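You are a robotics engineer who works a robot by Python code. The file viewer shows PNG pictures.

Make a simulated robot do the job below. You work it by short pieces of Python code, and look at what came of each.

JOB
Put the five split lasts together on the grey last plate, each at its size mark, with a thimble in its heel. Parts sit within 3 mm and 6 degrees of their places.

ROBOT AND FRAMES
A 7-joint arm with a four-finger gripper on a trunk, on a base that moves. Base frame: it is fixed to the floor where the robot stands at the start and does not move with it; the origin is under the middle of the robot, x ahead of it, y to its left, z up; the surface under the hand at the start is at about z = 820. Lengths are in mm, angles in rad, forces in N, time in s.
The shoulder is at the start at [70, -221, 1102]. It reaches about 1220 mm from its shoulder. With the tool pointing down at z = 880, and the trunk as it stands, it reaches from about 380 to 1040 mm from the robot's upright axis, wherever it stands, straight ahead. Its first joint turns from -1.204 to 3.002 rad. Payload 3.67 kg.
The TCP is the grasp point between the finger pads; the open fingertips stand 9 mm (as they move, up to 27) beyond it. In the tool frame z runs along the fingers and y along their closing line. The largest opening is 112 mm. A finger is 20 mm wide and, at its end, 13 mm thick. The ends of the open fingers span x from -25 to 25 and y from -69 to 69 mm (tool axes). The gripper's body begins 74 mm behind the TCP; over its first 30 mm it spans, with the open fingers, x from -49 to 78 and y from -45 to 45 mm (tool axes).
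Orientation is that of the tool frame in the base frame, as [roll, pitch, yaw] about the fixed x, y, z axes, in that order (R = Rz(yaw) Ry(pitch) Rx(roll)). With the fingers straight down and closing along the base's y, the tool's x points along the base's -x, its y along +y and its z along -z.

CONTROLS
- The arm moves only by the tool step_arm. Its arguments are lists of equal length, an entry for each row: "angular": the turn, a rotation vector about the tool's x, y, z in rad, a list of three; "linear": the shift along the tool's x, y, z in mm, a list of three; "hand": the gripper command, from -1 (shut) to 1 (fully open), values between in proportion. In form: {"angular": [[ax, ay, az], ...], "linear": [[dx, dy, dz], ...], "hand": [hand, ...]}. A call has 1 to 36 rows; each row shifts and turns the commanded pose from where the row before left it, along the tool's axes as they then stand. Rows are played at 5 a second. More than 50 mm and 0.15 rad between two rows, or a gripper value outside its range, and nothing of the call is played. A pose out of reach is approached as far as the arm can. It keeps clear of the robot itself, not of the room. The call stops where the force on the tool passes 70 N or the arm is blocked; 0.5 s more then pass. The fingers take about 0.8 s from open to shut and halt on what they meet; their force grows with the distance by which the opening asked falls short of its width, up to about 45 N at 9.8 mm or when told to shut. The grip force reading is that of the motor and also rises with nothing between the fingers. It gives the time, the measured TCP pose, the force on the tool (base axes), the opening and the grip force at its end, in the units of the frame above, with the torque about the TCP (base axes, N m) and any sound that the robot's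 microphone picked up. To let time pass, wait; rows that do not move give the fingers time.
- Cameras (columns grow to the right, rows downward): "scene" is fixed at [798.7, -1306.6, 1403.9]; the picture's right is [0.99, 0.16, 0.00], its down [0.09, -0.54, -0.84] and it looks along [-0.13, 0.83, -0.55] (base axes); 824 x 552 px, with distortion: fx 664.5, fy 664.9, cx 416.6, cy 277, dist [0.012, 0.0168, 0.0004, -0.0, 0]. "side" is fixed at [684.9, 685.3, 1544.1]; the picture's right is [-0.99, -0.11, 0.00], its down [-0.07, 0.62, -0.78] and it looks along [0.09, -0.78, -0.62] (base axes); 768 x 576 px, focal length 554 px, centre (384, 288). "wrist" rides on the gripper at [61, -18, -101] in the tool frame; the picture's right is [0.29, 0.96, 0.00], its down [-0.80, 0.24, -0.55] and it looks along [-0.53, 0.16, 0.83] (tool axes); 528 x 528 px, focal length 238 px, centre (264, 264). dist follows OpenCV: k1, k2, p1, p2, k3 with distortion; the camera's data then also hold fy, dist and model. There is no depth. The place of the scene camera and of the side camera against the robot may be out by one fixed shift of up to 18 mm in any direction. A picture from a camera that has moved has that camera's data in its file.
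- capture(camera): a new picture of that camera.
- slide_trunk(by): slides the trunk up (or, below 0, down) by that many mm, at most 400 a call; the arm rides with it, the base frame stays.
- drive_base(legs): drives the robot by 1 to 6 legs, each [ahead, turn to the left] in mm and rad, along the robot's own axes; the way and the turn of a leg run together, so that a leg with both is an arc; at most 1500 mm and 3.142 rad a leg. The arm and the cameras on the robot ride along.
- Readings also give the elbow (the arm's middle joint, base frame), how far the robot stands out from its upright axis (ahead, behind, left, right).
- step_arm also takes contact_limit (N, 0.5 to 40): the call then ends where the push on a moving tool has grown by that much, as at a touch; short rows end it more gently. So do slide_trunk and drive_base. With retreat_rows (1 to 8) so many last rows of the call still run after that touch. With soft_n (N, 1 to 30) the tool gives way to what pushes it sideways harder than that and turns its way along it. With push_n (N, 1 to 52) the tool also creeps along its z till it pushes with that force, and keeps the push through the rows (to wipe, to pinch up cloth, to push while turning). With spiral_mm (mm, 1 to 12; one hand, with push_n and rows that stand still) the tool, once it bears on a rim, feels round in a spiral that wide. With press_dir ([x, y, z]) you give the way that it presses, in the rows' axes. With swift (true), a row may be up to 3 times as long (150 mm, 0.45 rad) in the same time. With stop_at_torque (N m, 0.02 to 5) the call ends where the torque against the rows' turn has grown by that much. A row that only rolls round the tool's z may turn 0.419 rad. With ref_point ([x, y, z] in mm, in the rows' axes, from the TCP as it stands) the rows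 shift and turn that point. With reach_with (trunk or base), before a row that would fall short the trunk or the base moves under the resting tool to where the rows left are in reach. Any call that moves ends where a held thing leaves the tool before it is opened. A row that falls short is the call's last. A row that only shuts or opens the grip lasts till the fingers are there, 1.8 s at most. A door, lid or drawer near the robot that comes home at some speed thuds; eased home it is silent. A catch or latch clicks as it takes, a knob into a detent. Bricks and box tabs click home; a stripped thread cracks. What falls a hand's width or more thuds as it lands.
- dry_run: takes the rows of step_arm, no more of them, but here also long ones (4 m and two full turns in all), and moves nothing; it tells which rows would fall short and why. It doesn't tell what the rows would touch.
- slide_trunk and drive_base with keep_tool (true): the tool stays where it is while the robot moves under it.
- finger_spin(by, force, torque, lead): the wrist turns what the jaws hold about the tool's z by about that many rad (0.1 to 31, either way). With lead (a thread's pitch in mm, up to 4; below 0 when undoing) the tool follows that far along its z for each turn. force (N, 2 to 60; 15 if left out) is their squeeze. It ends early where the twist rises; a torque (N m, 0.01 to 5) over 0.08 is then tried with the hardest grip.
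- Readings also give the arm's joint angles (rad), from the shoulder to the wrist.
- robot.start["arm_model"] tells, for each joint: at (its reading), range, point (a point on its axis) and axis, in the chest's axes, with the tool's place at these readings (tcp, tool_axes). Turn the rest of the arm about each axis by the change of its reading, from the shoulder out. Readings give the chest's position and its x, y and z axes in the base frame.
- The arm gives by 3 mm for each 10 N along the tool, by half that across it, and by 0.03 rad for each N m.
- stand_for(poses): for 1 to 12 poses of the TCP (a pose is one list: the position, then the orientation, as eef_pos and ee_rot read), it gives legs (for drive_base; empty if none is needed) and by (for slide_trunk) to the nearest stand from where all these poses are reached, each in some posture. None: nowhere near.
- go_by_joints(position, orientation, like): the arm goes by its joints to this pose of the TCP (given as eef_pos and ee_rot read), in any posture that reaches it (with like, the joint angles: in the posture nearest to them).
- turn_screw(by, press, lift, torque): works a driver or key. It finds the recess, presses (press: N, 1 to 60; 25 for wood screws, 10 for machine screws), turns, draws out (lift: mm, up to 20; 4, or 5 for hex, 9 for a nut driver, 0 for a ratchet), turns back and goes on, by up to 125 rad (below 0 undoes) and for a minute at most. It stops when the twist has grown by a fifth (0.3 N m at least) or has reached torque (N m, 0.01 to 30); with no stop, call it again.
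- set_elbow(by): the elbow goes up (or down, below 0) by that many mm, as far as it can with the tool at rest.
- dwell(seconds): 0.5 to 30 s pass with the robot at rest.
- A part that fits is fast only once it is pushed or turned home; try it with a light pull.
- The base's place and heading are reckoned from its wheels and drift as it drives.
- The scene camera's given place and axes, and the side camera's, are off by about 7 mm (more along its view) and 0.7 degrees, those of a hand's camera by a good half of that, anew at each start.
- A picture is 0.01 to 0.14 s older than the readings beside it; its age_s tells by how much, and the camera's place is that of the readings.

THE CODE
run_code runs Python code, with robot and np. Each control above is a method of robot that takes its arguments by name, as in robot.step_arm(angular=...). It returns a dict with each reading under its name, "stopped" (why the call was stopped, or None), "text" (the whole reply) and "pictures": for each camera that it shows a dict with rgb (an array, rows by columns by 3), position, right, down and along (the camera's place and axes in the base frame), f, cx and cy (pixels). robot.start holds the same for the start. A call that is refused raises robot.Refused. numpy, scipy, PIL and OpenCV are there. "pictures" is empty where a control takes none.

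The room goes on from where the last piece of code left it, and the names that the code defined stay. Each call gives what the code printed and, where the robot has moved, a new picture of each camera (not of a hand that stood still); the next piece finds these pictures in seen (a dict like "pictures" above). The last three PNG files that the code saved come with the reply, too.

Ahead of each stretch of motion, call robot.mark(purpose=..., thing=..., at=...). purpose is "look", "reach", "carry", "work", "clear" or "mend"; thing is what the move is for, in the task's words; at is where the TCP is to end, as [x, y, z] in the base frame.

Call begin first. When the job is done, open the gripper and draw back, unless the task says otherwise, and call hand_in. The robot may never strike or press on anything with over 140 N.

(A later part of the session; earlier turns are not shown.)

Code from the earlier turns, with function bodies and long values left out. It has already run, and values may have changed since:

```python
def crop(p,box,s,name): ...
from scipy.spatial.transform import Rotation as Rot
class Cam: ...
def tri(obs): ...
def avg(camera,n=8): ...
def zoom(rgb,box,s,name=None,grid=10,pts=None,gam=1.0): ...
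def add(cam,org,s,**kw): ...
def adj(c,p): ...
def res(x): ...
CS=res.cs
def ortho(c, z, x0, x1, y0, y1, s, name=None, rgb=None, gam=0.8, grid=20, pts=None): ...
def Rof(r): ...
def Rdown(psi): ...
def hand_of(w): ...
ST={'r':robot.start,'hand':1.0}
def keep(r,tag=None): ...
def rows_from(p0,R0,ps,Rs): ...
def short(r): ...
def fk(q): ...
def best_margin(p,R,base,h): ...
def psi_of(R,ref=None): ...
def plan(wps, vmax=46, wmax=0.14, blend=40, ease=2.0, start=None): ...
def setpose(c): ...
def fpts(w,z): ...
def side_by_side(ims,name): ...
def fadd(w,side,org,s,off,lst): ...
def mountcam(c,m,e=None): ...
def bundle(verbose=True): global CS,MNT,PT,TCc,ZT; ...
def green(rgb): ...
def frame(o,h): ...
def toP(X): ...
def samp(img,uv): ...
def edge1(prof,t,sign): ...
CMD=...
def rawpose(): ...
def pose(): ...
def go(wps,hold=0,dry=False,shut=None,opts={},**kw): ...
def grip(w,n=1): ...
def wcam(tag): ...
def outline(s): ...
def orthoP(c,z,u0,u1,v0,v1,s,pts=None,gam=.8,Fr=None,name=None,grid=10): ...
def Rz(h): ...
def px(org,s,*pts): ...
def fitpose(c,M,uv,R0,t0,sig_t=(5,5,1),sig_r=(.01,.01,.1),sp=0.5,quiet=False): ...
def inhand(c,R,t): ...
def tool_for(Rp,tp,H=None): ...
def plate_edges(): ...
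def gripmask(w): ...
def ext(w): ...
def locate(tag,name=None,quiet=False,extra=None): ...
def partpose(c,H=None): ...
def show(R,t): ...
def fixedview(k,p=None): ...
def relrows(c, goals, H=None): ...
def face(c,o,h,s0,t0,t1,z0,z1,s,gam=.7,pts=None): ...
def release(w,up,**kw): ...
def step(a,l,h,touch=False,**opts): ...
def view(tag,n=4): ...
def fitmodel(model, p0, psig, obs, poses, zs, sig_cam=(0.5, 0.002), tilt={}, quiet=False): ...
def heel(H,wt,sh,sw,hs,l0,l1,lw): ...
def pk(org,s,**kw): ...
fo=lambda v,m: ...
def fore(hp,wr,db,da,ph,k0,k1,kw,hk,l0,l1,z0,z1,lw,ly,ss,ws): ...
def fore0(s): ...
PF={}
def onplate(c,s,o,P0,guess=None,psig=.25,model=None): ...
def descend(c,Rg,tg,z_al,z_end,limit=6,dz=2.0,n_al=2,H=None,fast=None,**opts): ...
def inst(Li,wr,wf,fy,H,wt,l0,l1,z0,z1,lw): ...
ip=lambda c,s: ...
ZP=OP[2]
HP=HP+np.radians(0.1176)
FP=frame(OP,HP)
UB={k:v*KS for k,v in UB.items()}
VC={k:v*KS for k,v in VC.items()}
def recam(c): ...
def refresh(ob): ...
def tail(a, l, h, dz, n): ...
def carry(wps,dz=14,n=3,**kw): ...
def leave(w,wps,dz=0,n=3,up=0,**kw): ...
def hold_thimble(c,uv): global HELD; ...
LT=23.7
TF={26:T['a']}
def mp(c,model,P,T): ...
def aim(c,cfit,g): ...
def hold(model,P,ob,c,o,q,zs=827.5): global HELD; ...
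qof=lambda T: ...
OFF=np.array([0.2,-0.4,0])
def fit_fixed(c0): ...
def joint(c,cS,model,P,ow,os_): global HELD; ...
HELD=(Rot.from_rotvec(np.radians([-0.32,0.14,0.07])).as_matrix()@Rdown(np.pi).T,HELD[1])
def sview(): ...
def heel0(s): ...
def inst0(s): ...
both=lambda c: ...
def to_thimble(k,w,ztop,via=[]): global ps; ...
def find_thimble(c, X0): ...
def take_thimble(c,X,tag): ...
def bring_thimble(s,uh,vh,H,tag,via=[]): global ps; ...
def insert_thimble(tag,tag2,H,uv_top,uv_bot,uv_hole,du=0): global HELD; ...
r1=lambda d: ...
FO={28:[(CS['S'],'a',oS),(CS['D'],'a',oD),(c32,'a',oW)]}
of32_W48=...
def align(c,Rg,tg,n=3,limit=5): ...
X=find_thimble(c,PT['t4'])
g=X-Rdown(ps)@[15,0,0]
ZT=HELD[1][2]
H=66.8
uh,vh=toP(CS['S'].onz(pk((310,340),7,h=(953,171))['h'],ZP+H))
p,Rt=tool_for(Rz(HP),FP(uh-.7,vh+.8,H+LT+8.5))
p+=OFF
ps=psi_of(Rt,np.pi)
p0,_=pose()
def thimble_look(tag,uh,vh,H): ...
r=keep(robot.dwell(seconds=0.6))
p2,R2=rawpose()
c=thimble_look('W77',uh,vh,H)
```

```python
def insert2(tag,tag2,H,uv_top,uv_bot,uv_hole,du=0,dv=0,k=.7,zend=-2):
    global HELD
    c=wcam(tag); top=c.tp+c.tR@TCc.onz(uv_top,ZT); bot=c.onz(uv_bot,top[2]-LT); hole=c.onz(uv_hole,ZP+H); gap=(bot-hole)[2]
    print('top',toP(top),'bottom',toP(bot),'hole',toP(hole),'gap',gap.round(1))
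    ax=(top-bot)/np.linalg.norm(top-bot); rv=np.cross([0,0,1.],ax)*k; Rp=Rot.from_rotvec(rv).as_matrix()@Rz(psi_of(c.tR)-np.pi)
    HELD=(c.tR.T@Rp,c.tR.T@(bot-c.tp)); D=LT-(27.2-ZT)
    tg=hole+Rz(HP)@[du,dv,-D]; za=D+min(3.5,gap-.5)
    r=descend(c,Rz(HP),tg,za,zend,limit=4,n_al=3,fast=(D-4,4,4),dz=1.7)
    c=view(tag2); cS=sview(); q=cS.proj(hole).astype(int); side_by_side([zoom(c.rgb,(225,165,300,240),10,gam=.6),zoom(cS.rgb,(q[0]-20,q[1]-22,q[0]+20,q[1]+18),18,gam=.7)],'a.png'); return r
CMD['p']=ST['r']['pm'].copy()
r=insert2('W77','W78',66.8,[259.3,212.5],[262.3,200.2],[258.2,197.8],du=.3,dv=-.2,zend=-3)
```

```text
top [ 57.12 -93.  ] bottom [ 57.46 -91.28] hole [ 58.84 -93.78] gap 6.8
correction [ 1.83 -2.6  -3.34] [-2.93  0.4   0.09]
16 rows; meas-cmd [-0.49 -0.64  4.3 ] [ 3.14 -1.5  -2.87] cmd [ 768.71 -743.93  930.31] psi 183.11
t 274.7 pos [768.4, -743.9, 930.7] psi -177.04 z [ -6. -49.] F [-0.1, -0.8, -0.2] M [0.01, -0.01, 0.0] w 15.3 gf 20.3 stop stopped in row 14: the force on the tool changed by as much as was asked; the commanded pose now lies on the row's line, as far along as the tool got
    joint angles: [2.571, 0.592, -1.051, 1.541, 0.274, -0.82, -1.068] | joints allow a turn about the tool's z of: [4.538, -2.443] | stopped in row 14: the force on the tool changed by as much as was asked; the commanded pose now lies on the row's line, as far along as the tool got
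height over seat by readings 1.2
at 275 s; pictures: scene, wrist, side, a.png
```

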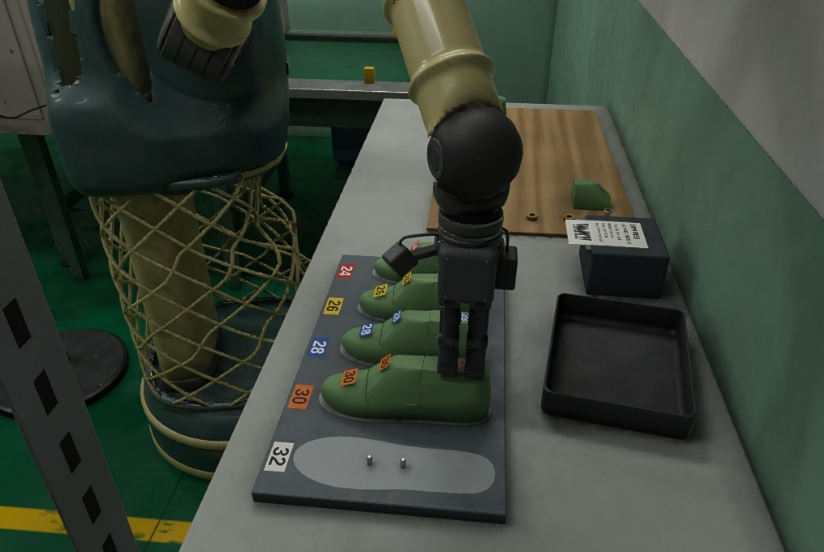

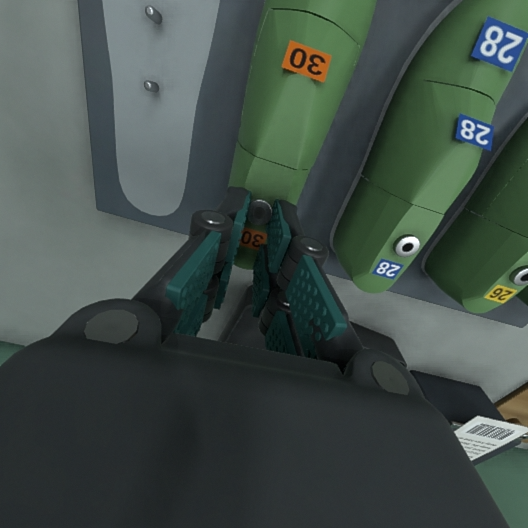

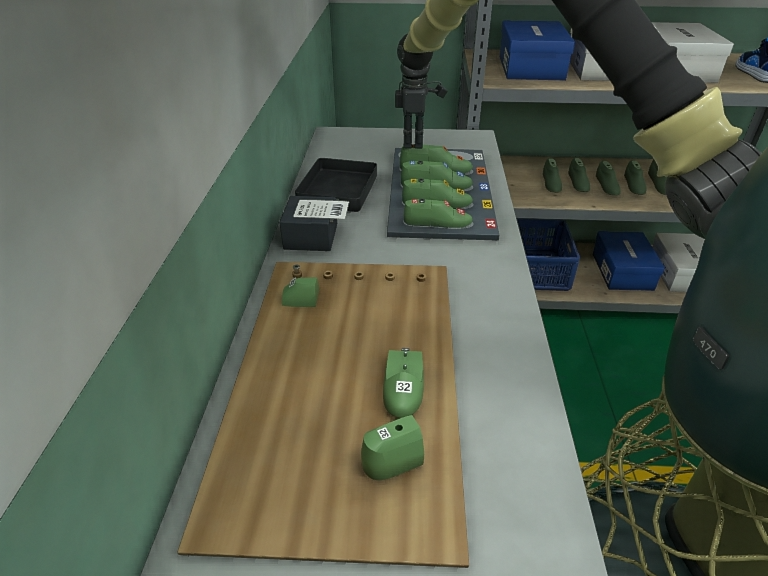

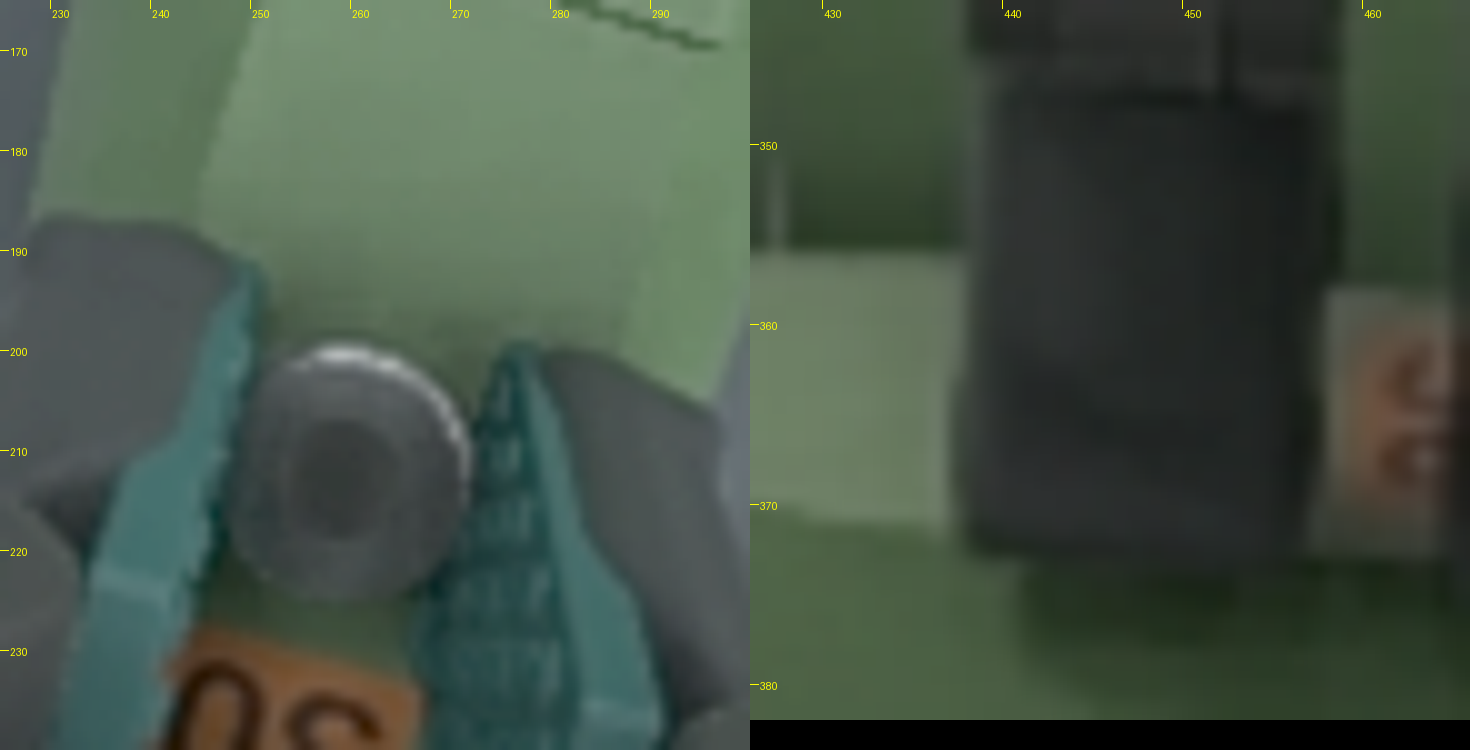

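```python
m=dict(pa='f32a',pb='f32b',l='f32l',r='f32r')
FO[32]=[(CS[v],'a',fo(v,m)) for v in ['S','D','W1','W14']]+[(wcam('W48'),'a',of32_W48)]
P=fore0(32); P.update(hp=28.5,wr=28.1,db=11.2,da=41,ph=7.6,hk=25,z0=35,z1=41.5)
PF[32],T,cs=fitmodel(fore,P,dict(hp=.5,wr=.5,db=.3,da=.3,ph=.3,k0=.3,k1=.3,kw=.2,hk=1.5,lw=.3,ly=.3,z0=1,z1=1),FO[32],dict(a=(730,-5.4,np.radians(-87))),827.5,tilt=dict(a=(.5,.001))); TF[32]=T['a']
R,t=TF[32]; g=t+R@[-57.4,.3,0]; ps=psi_of(R)+np.pi; p0,_=pose(); print(g,np.degrees(ps))
a,l,h,Q=plan([(p0[0],p0[1],965,ST['psi'],28,22),(g[0],g[1]-15,958,ps,74,28),(g[0],g[1],912,ps,74),(g[0],g[1],857.5,ps,74)],vmax=48)
print(len(a),robot.dry_run(angular=a,linear=l,hand=h)['text'])
```

```text
{'hp': 28.38, 'wr': 28.38, 'db': 11.05, 'da': 41.22, 'ph': 7.65, 'k0': 6.3, 'k1': 11.47, 'kw': 6.51, 'hk': 24.63, 'l0': 99.64, 'l1': 82.36, 'z0': 35.21, 'z1': 41.6, 'lw': 11.83, 'ly': -0.05, 'ss': 65.84, 'ws': 28.68}
a [730.02  -5.31 827.42] heading -87.04 tilt [-0.01 -0.  ]
  view 0 shift [-0.05 -0.01 -0.04] max res 0.5 {}
  view 1 shift [ 0.11 -0.01  0.03] max res 0.5 {}
  view 2 shift [0.07 0.15 0.17] max res 0.4 {}
  view 3 shift [ 0.03 -0.01  0.06] max res 0.6 {}
  view 4 shift [-0.16 -0.12 -0.13] max res 0.6 {}
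[727.35  52.03 827.42] 92.96138246560388
21 every row is in reach
at 275 s; pictures: scene, wrist, side
```

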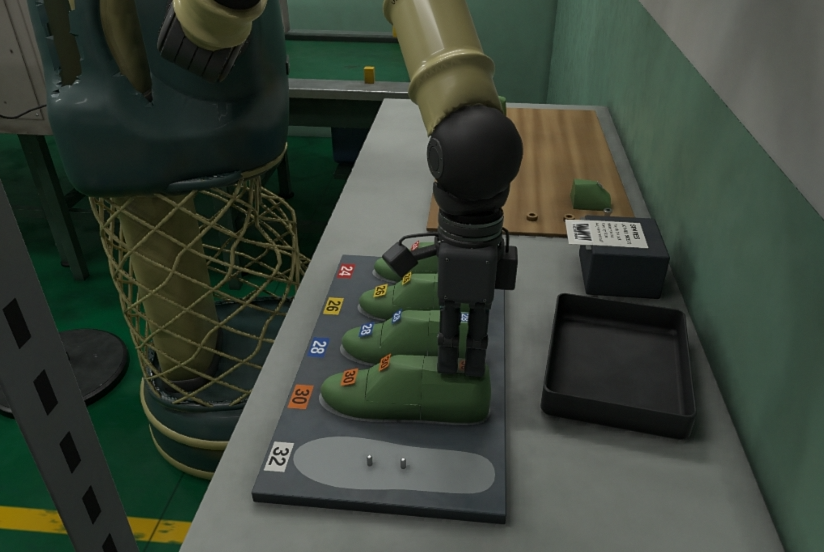

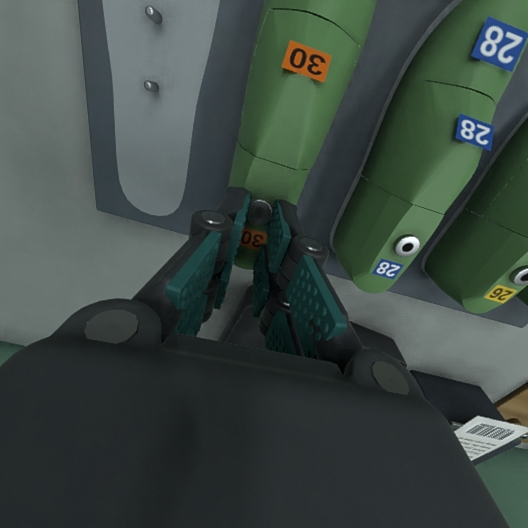

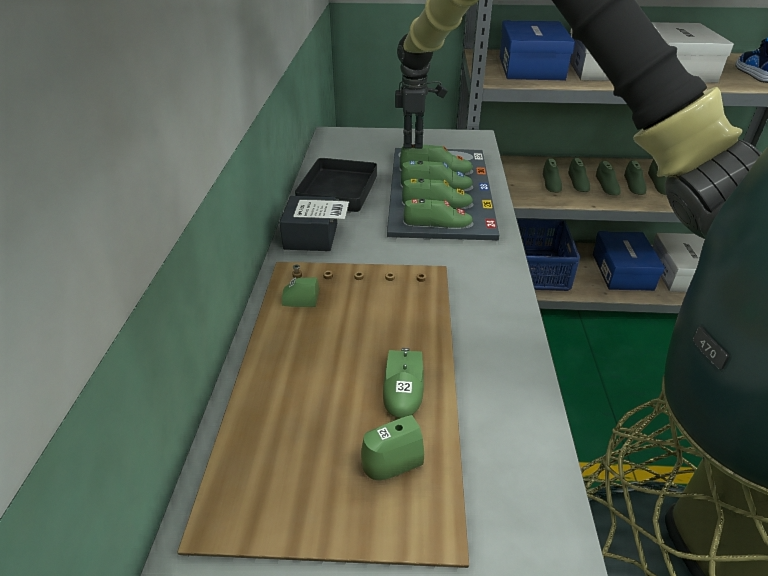

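```python
SETTLE=2
def tail(a,l,h,dz,n):
    return a+[[0,0,0]]*(n+SETTLE),l+[[0,0,dz*w] for w in (np.arange(n,0,-1)+1)/((np.arange(n,0,-1)+1).sum())]+[[0,0,0]]*SETTLE,h+[h[-1]]*(n+SETTLE)
q=FP(UB[32]+12-57,VC[32],0)
a,l,h,Q=plan([(p0[0],p0[1],965,ST['psi'],28,2),(g[0],g[1],958,ps,74,2),(g[0],g[1],857.5,ps,74,2),(g[0],g[1],958,ps,74,2),(q[0],q[1],958,np.pi+HP,74,2),(q[0],q[1],862,np.pi+HP,74)],vmax=75,wmax=.3,ease=1)
tx=robot.dry_run(angular=a,linear=l,hand=h)['text']; print(len(a),tx); assert 'every row' in tx
SETTLE=1
robot.mark(purpose='reach',thing='forepart 32',at=[g[0],g[1],857.5])
r=leave(28,[(p0[0],p0[1],966,ST['psi'],28,22),(g[0],g[1]-15,958,ps,74,28),(g[0],g[1],912,ps,74)],dz=10,n=2,vmax=48)
view('W79'); c=wcam('W79'); zoom(c.rgb,(160,90,370,310),6,'a.png',pts=mp(c,fore,PF[32],TF[32]),gam=.8)
cS=sview(); zoom(cS.rgb,(310,290,510,435),6,'b.png',gam=.75)
```

```text
29 every row is in reach
24 rows; meas-cmd [-2.16  2.07  1.43] [-2.41  4.54  5.56] cmd [725.62  53.69 913.14] psi 93.09
t 282.2 pos [724.7, 53.6, 914.0] psi 93.28 z [-3. -2.] F [-0.3, 0.0, 1.0] M [0.0, 0.0, 0.01] w 73.1 gf 0.0 stop None
    joint angles: [2.665, -0.232, 0.023, 2.166, 0.4, -0.524, 1.592] | joints allow a turn about the tool's z of: [0.0, -5.934]
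at 282 s; pictures: scene, wrist, side, a.png, b.png
```

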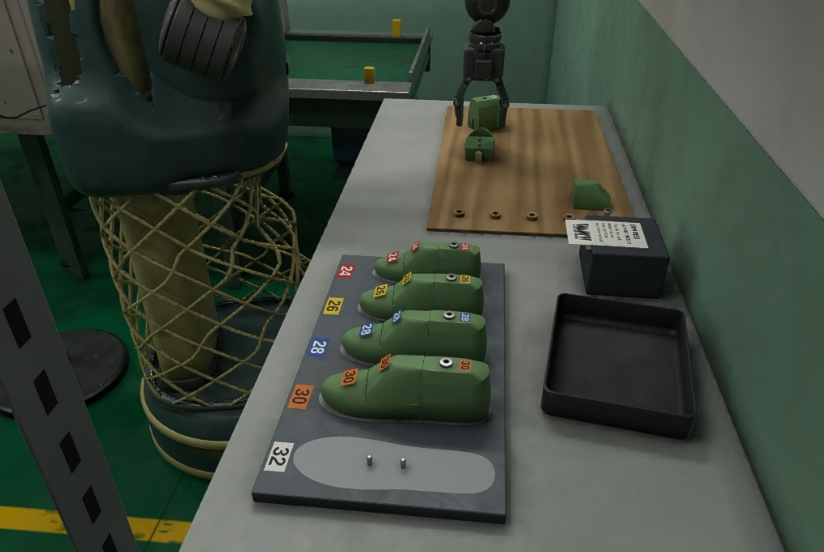

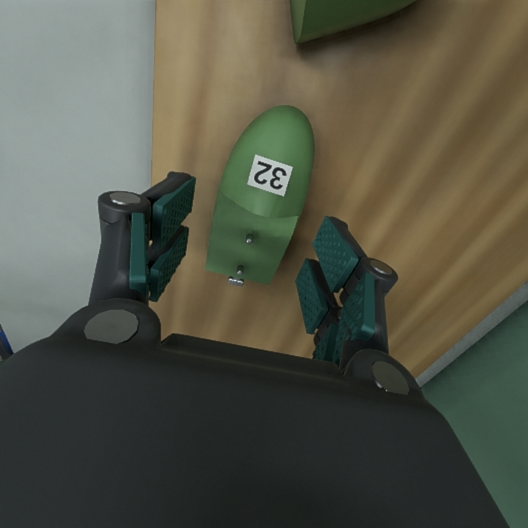

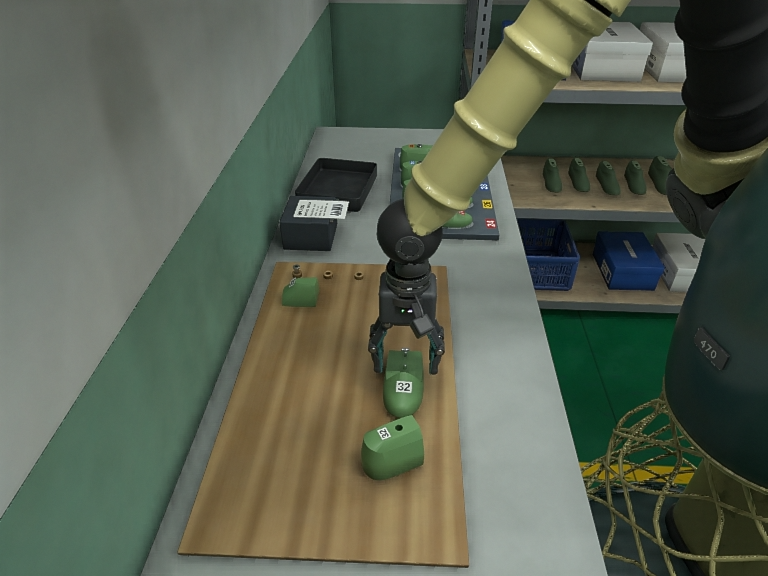

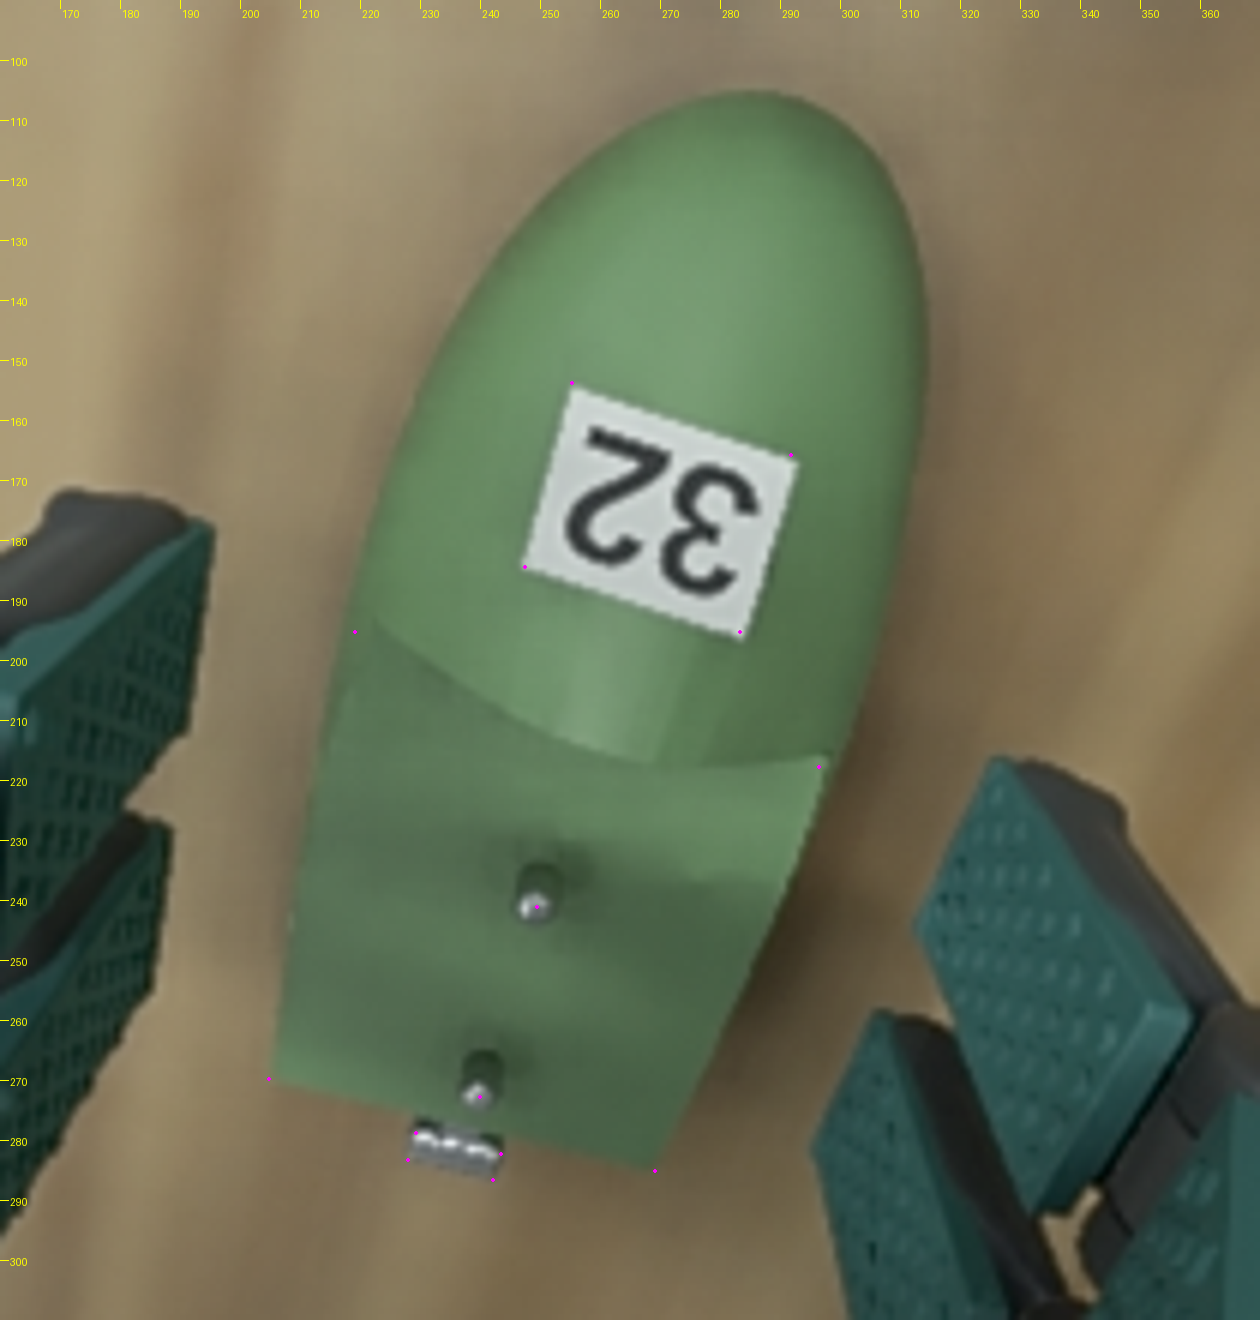

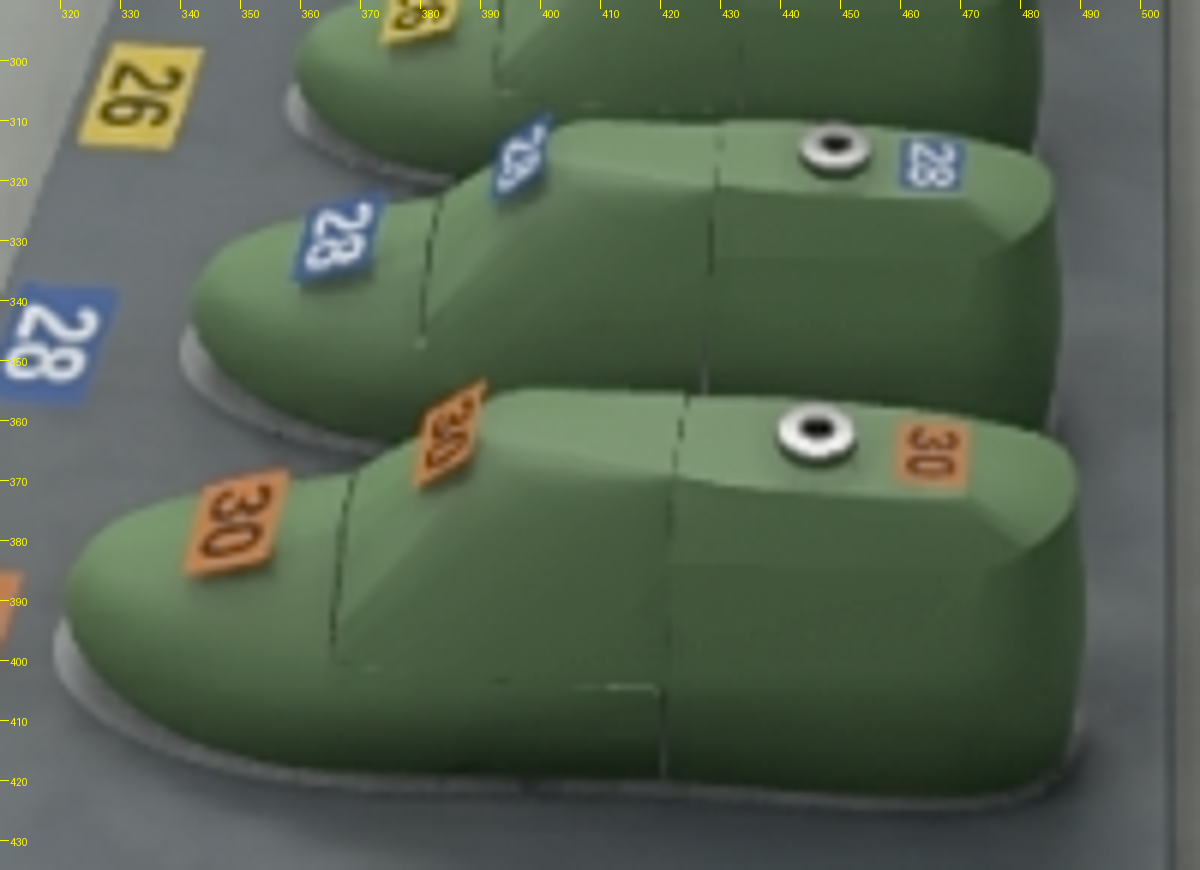

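```python
o=pk((160,90),6,r=(270,1076),l=(654,1168),pb=(478,1097),pa=(535,907),a=(572,384),b=(799,460),c=(744,640),d=(522,568),k1r=(406,1160),k1l=(495,1180))
FO[32].append((c,'a',o))
PF[32],T,cs=fitmodel(fore,PF[32],dict(hp=.5,wr=.5,db=.3,da=.3,ph=.3,k0=.2,k1=.3,kw=.2,hk=1,lw=.3,ly=.3,z0=1,z1=1),FO[32],dict(a=qof(TF[32])),827.5,tilt=dict(a=(.5,.001))); TF[32]=T['a']
R,t=TF[32]; g=aim(c,cs[-1],t+R@[-57.4,.3,0]); ps=psi_of(R)+np.pi; print(g,np.degrees(ps))
CMD['p']=CMD['p']-0.5*np.array([-2.16,2.07,1.43])
r=go([(g[0],g[1],895,ps,74,5),(g[0],g[1],857.5,ps,74)],vmax=10,ease=1,shut=0,opts=dict(contact_limit=6))
view('W80'); c=wcam('W80'); zoom(c.rgb,(175,160,320,345),7,'a.png',pts=mp(c,fore,PF[32],TF[32]),gam=.65)
```

```text
{'hp': 28.2, 'wr': 28.39, 'db': 11.0, 'da': 41.22, 'ph': 7.76, 'k0': 6.27, 'k1': 11.46, 'kw': 6.56, 'hk': 24.57, 'l0': 99.52, 'l1': 82.11, 'z0': 35.39, 'z1': 41.99, 'lw': 12.08, 'ly': 0.11, 'ss': 65.84, 'ws': 28.68}
a [729.97  -5.3  827.45] heading -87.16 tilt [-0.01 -0.  ]
  view 0 shift [-0.06 -0.03 -0.08] max res 0.6 {}
  view 1 shift [ 0.1   0.02 -0.  ] max res 0.5 {}
  view 2 shift [0.06 0.15 0.17] max res 0.4 {}
  view 3 shift [ 0.03 -0.06  0.08] max res 0.6 {}
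  view 4 shift [-0.2  -0.13 -0.16] max res 0.7 {}
  view 5 shift [0.06 0.05 0.04] max res 0.5 {}
[727.36  51.99 827.46] 92.8446557228329
8 rows; meas-cmd [-1.28 -0.17 -0.13] [ 0.47 -0.86 -1.91] cmd [726.85  51.92 857.45] psi 92.80
t 285.9 pos [726.1, 51.4, 857.8] psi 92.76 z [1. 1.] F [-0.4, -0.9, 1.1] M [0.02, -0.03, 0.02] w 66.0 gf 44.6 stop None
    joint angles: [2.56, -0.215, 0.03, 2.171, 0.426, -0.405, 1.573] | joints allow a turn about the tool's z of: [0.175, -6.109]
at 286 s; pictures: scene, wrist, side, a.png
```

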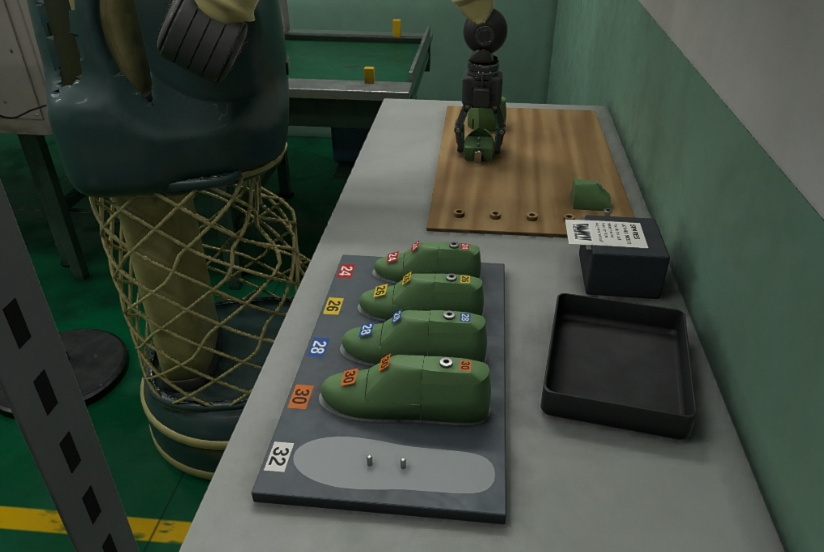

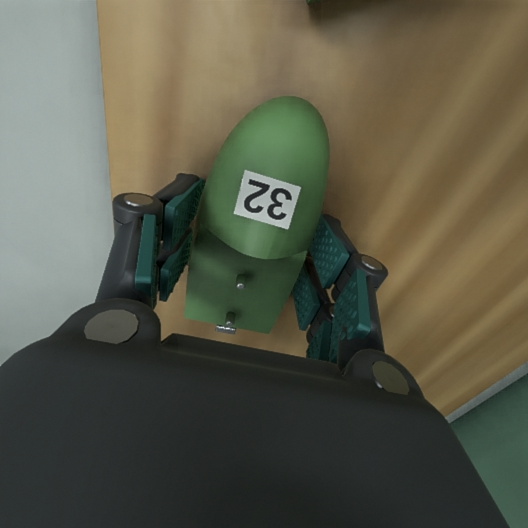

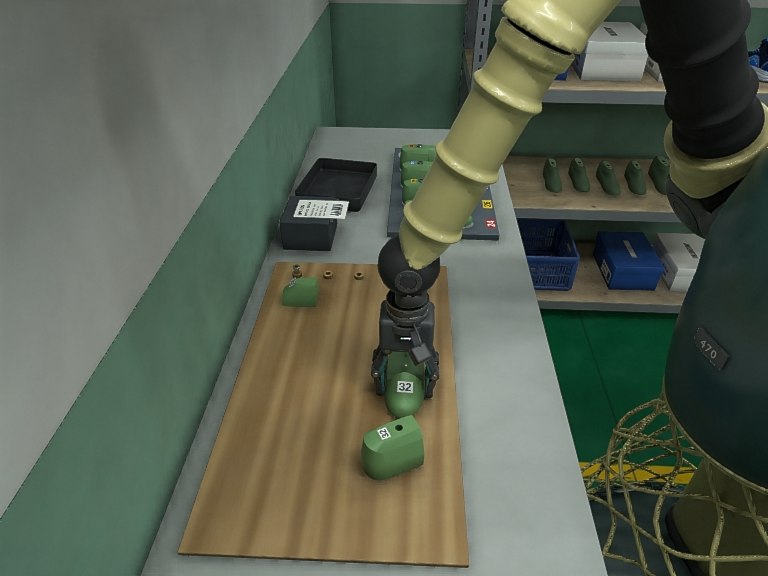

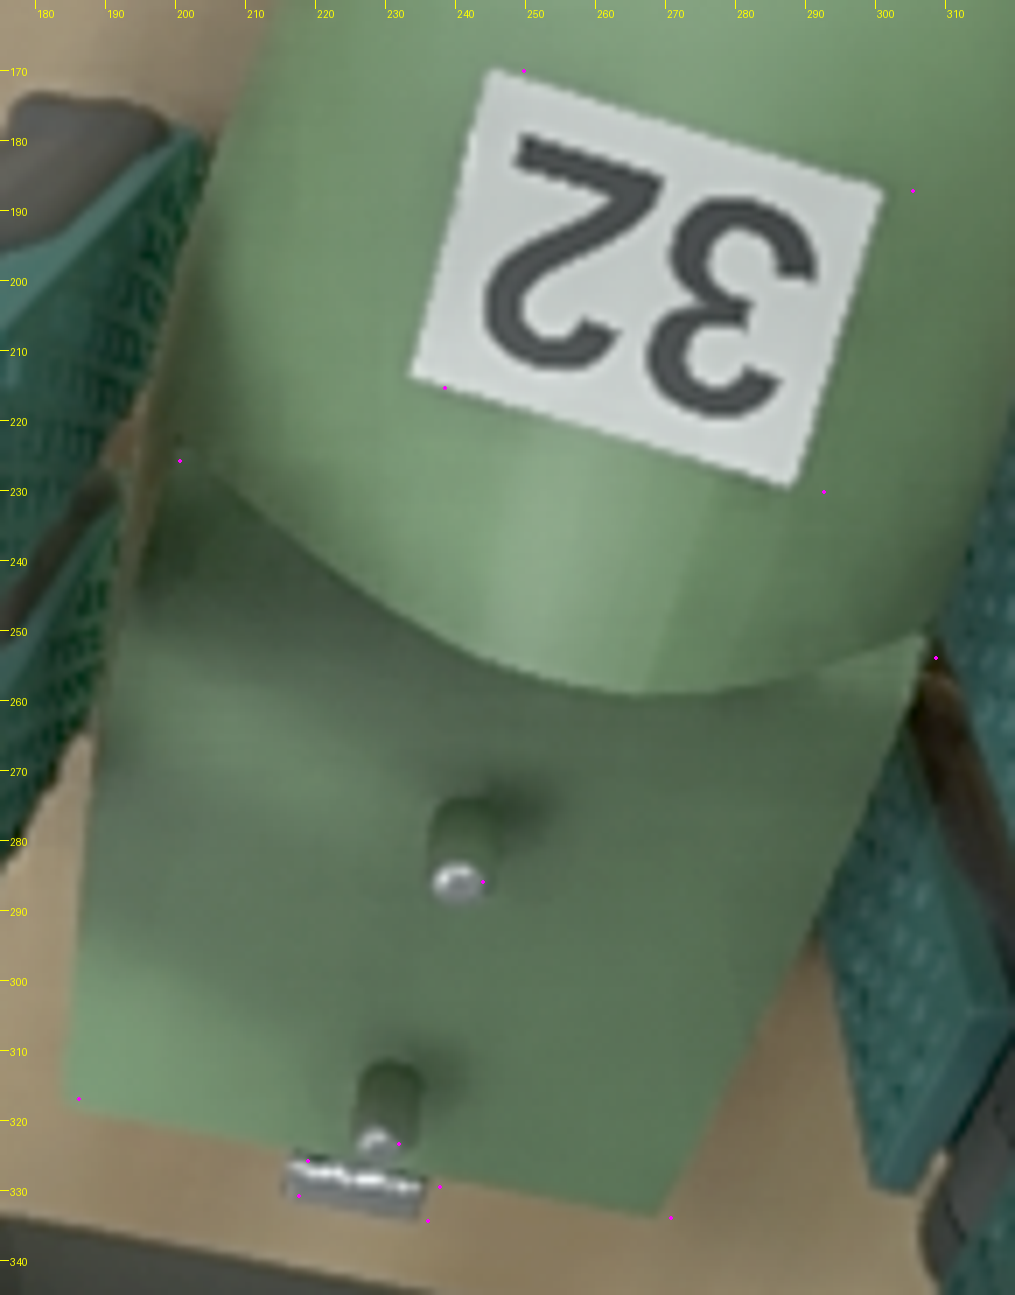

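```python
o=pk((175,160),7,r=(61,1106),l=(659,1219),pb=(381,1146),pa=(459,884),k1r=(282,1196),k1l=(417,1222),a=(490,67),b=(885,190),c=(793,489),d=(408,377))
PF[32]=hold(fore,PF[32],FO[32],c,o,qof(TF[32]))
s=32; p,Rt=tool_for(Rz(HP),FP(UB[s]+11.9,VC[s],18)); p+=OFF; ps=psi_of(Rt,np.pi); p0,_=pose(); print(p,np.degrees(ps))
robot.mark(purpose='carry',thing='forepart 32',at=[p[0],p[1],p[2]-18])
SETTLE=3
r=carry([(p0[0],p0[1],p0[2]+12,ST['psi'],0,3),(p0[0],p0[1]-25,955,ST['psi'],0,40),(p[0]+3,p[1]+60,958,ps,0,30),(p[0],p[1]-2,945,ps,0,22),(p[0],p[1],p[2],ps,0)],dz=12,n=3,vmax=46)
view('W81'); c=locate('W81','b.png'); R,t=partpose(c); show(R,t); cS=sview()
M=np.array(list(fore(**PF[32]).values()))@R.T+t
side_by_side([zoom(cS.rgb,(285,395,440,495),7,pts=cS.proj(M),gam=.7),zoom(c.rgb,(180,160,310,340),4,pts=c.proj(M),gam=.7)],'a.png')
```

```text
{'hp': 28.2, 'wr': 28.4, 'db': 11.0, 'da': 41.2, 'ph': 7.8, 'k0': 6.3, 'k1': 11.4, 'kw': 6.6, 'hk': 24.5, 'l0': 99.5, 'l1': 82.2, 'z0': 35.5, 'z1': 41.8, 'lw': 12.1, 'ly': 0.1, 'ss': 65.8, 'ws': 28.7}
held [-57.4   -0.23  29.44] [-0.19  0.07 -0.37] z 827.9 res 1.0
[ 674.64 -841.33  882.53] 182.84279871144088
30 rows; meas-cmd [ 1.49 -2.94 -2.11] [-0.42  3.37 -1.87] cmd [ 675.83 -843.68  880.84] psi 182.80
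t 292.8 pos [675.2, -843.9, 880.2] psi -177.27 z [-2. -1.] F [0.6, -0.2, -2.4] M [0.01, 0.01, -0.02] w 66.0 gf 44.5 stop None
    mean force: [0.09, -0.12, -2.45] | joint angles: [2.676, 0.733, -1.208, 1.517, 0.281, -0.803, -1.236] | joints allow a turn about the tool's z of: [4.712, -2.094]
locate W81 n 81 shift [0.26 0.56 0.88] rot [-0.01  1.05  0.26] mad 0.07
part at plate uv [  34.66 -189.13] z 16.50 rot deg [ 0.18  0.27 -0.06]
at 293 s; pictures: scene, wrist, side, b.png, a.png
```

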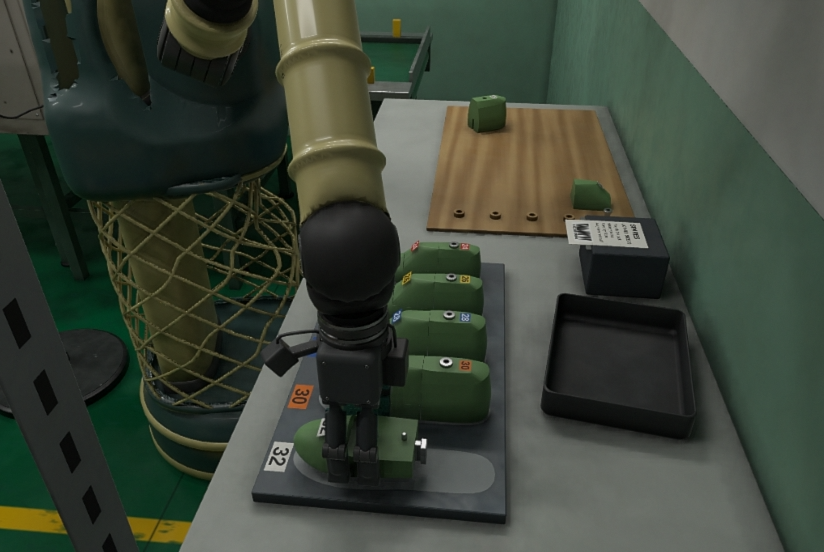

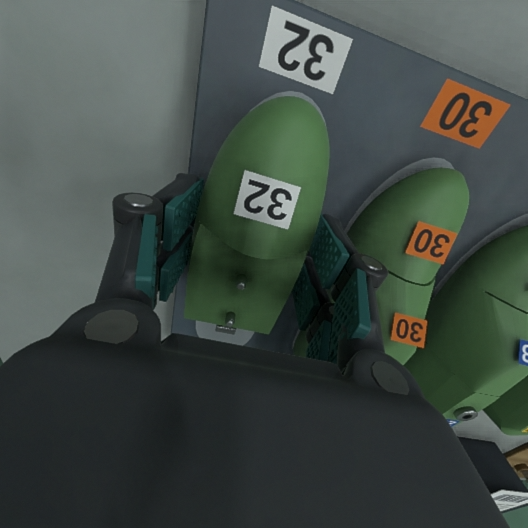

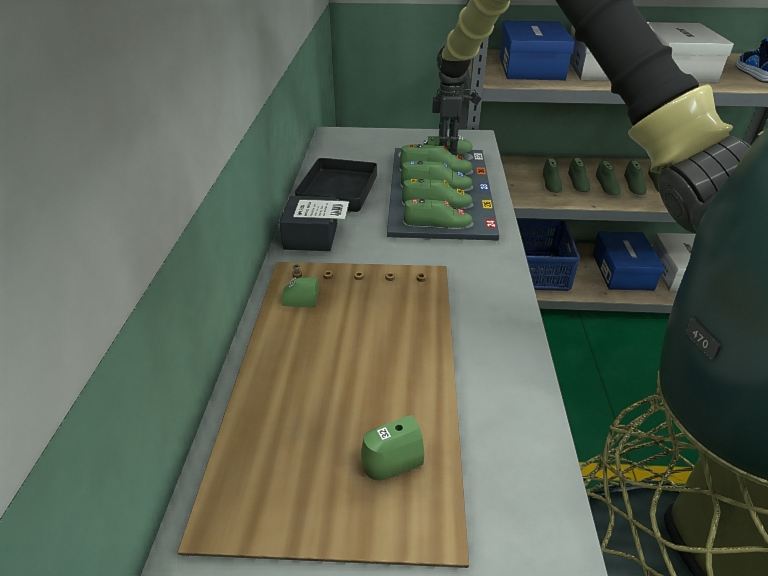

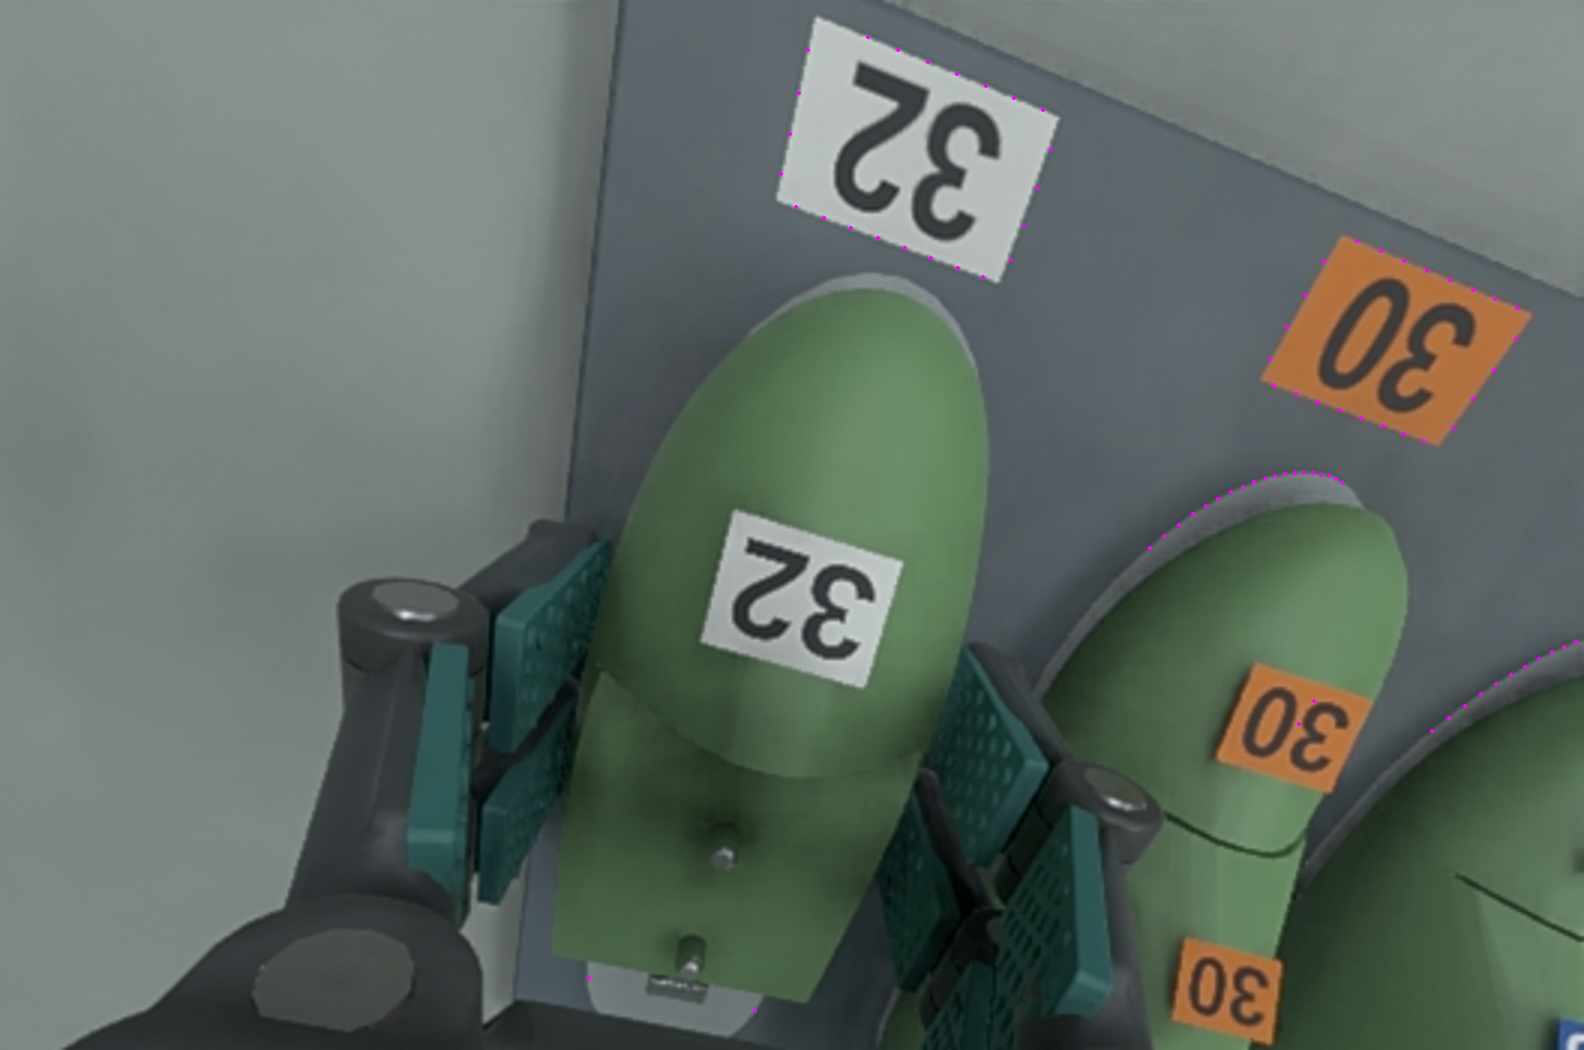

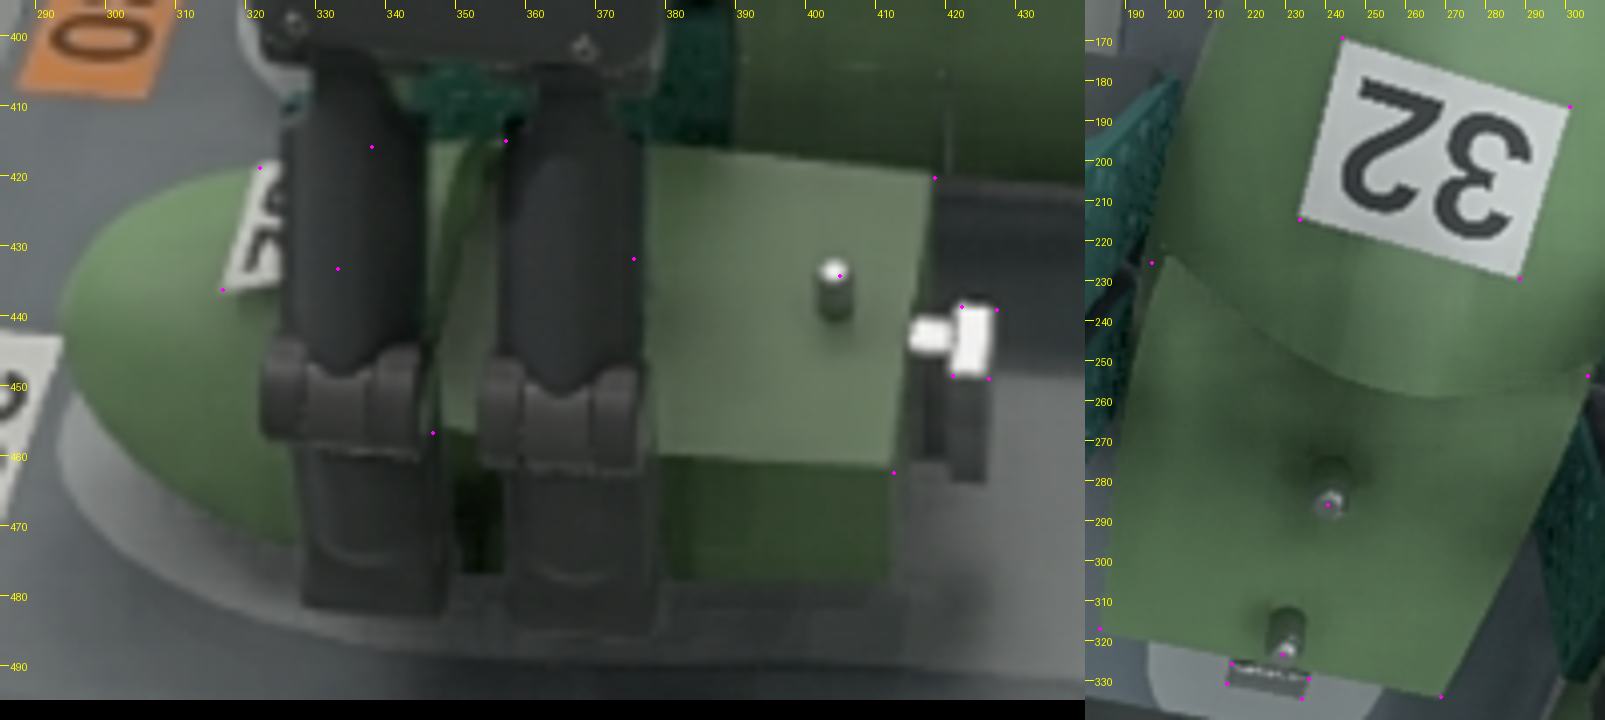

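```python
def settle(sec=0.8):
    r=keep(robot.dwell(seconds=sec)); p2,R2=rawpose(); r['pm']=(p2+np.array(r['eef_pos']))/2; r['Rm']=Rot.from_matrix([R2,Rof(r)]).mean().as_matrix(); print('settled at',r['pm'],r['joint angles'],r['chest position']); return r
CMD['p']=np.array([674.64,-841.33,882.53]); r=settle()
view('W82'); c=locate('W82'); R,t=partpose(c); show(R,t); cS=sview()
M=np.array(list(fore(**PF[32]).values()))@R.T+t
side_by_side([zoom(cS.rgb,(385,405,440,490),12,pts=cS.proj(M),gam=.7),zoom(c.rgb,(180,160,310,340),6,pts=c.proj(M),gam=.7)],'a.png')
```

```text
settled at [ 675.74 -843.99  880.34] [2.677, 0.726, -1.21, 1.527, 0.283, -0.798, -1.237] [120.0, -6.9, 1103.9]
locate W82 n 79 shift [ 0.36 -0.02  0.17] rot [0.12 0.41 0.74] mad 0.07
part at plate uv [  34.37 -189.46] z 15.74 rot deg [ 0.18  0.23 -0.11]
at 294 s; pictures: scene, wrist, side, a.png
```

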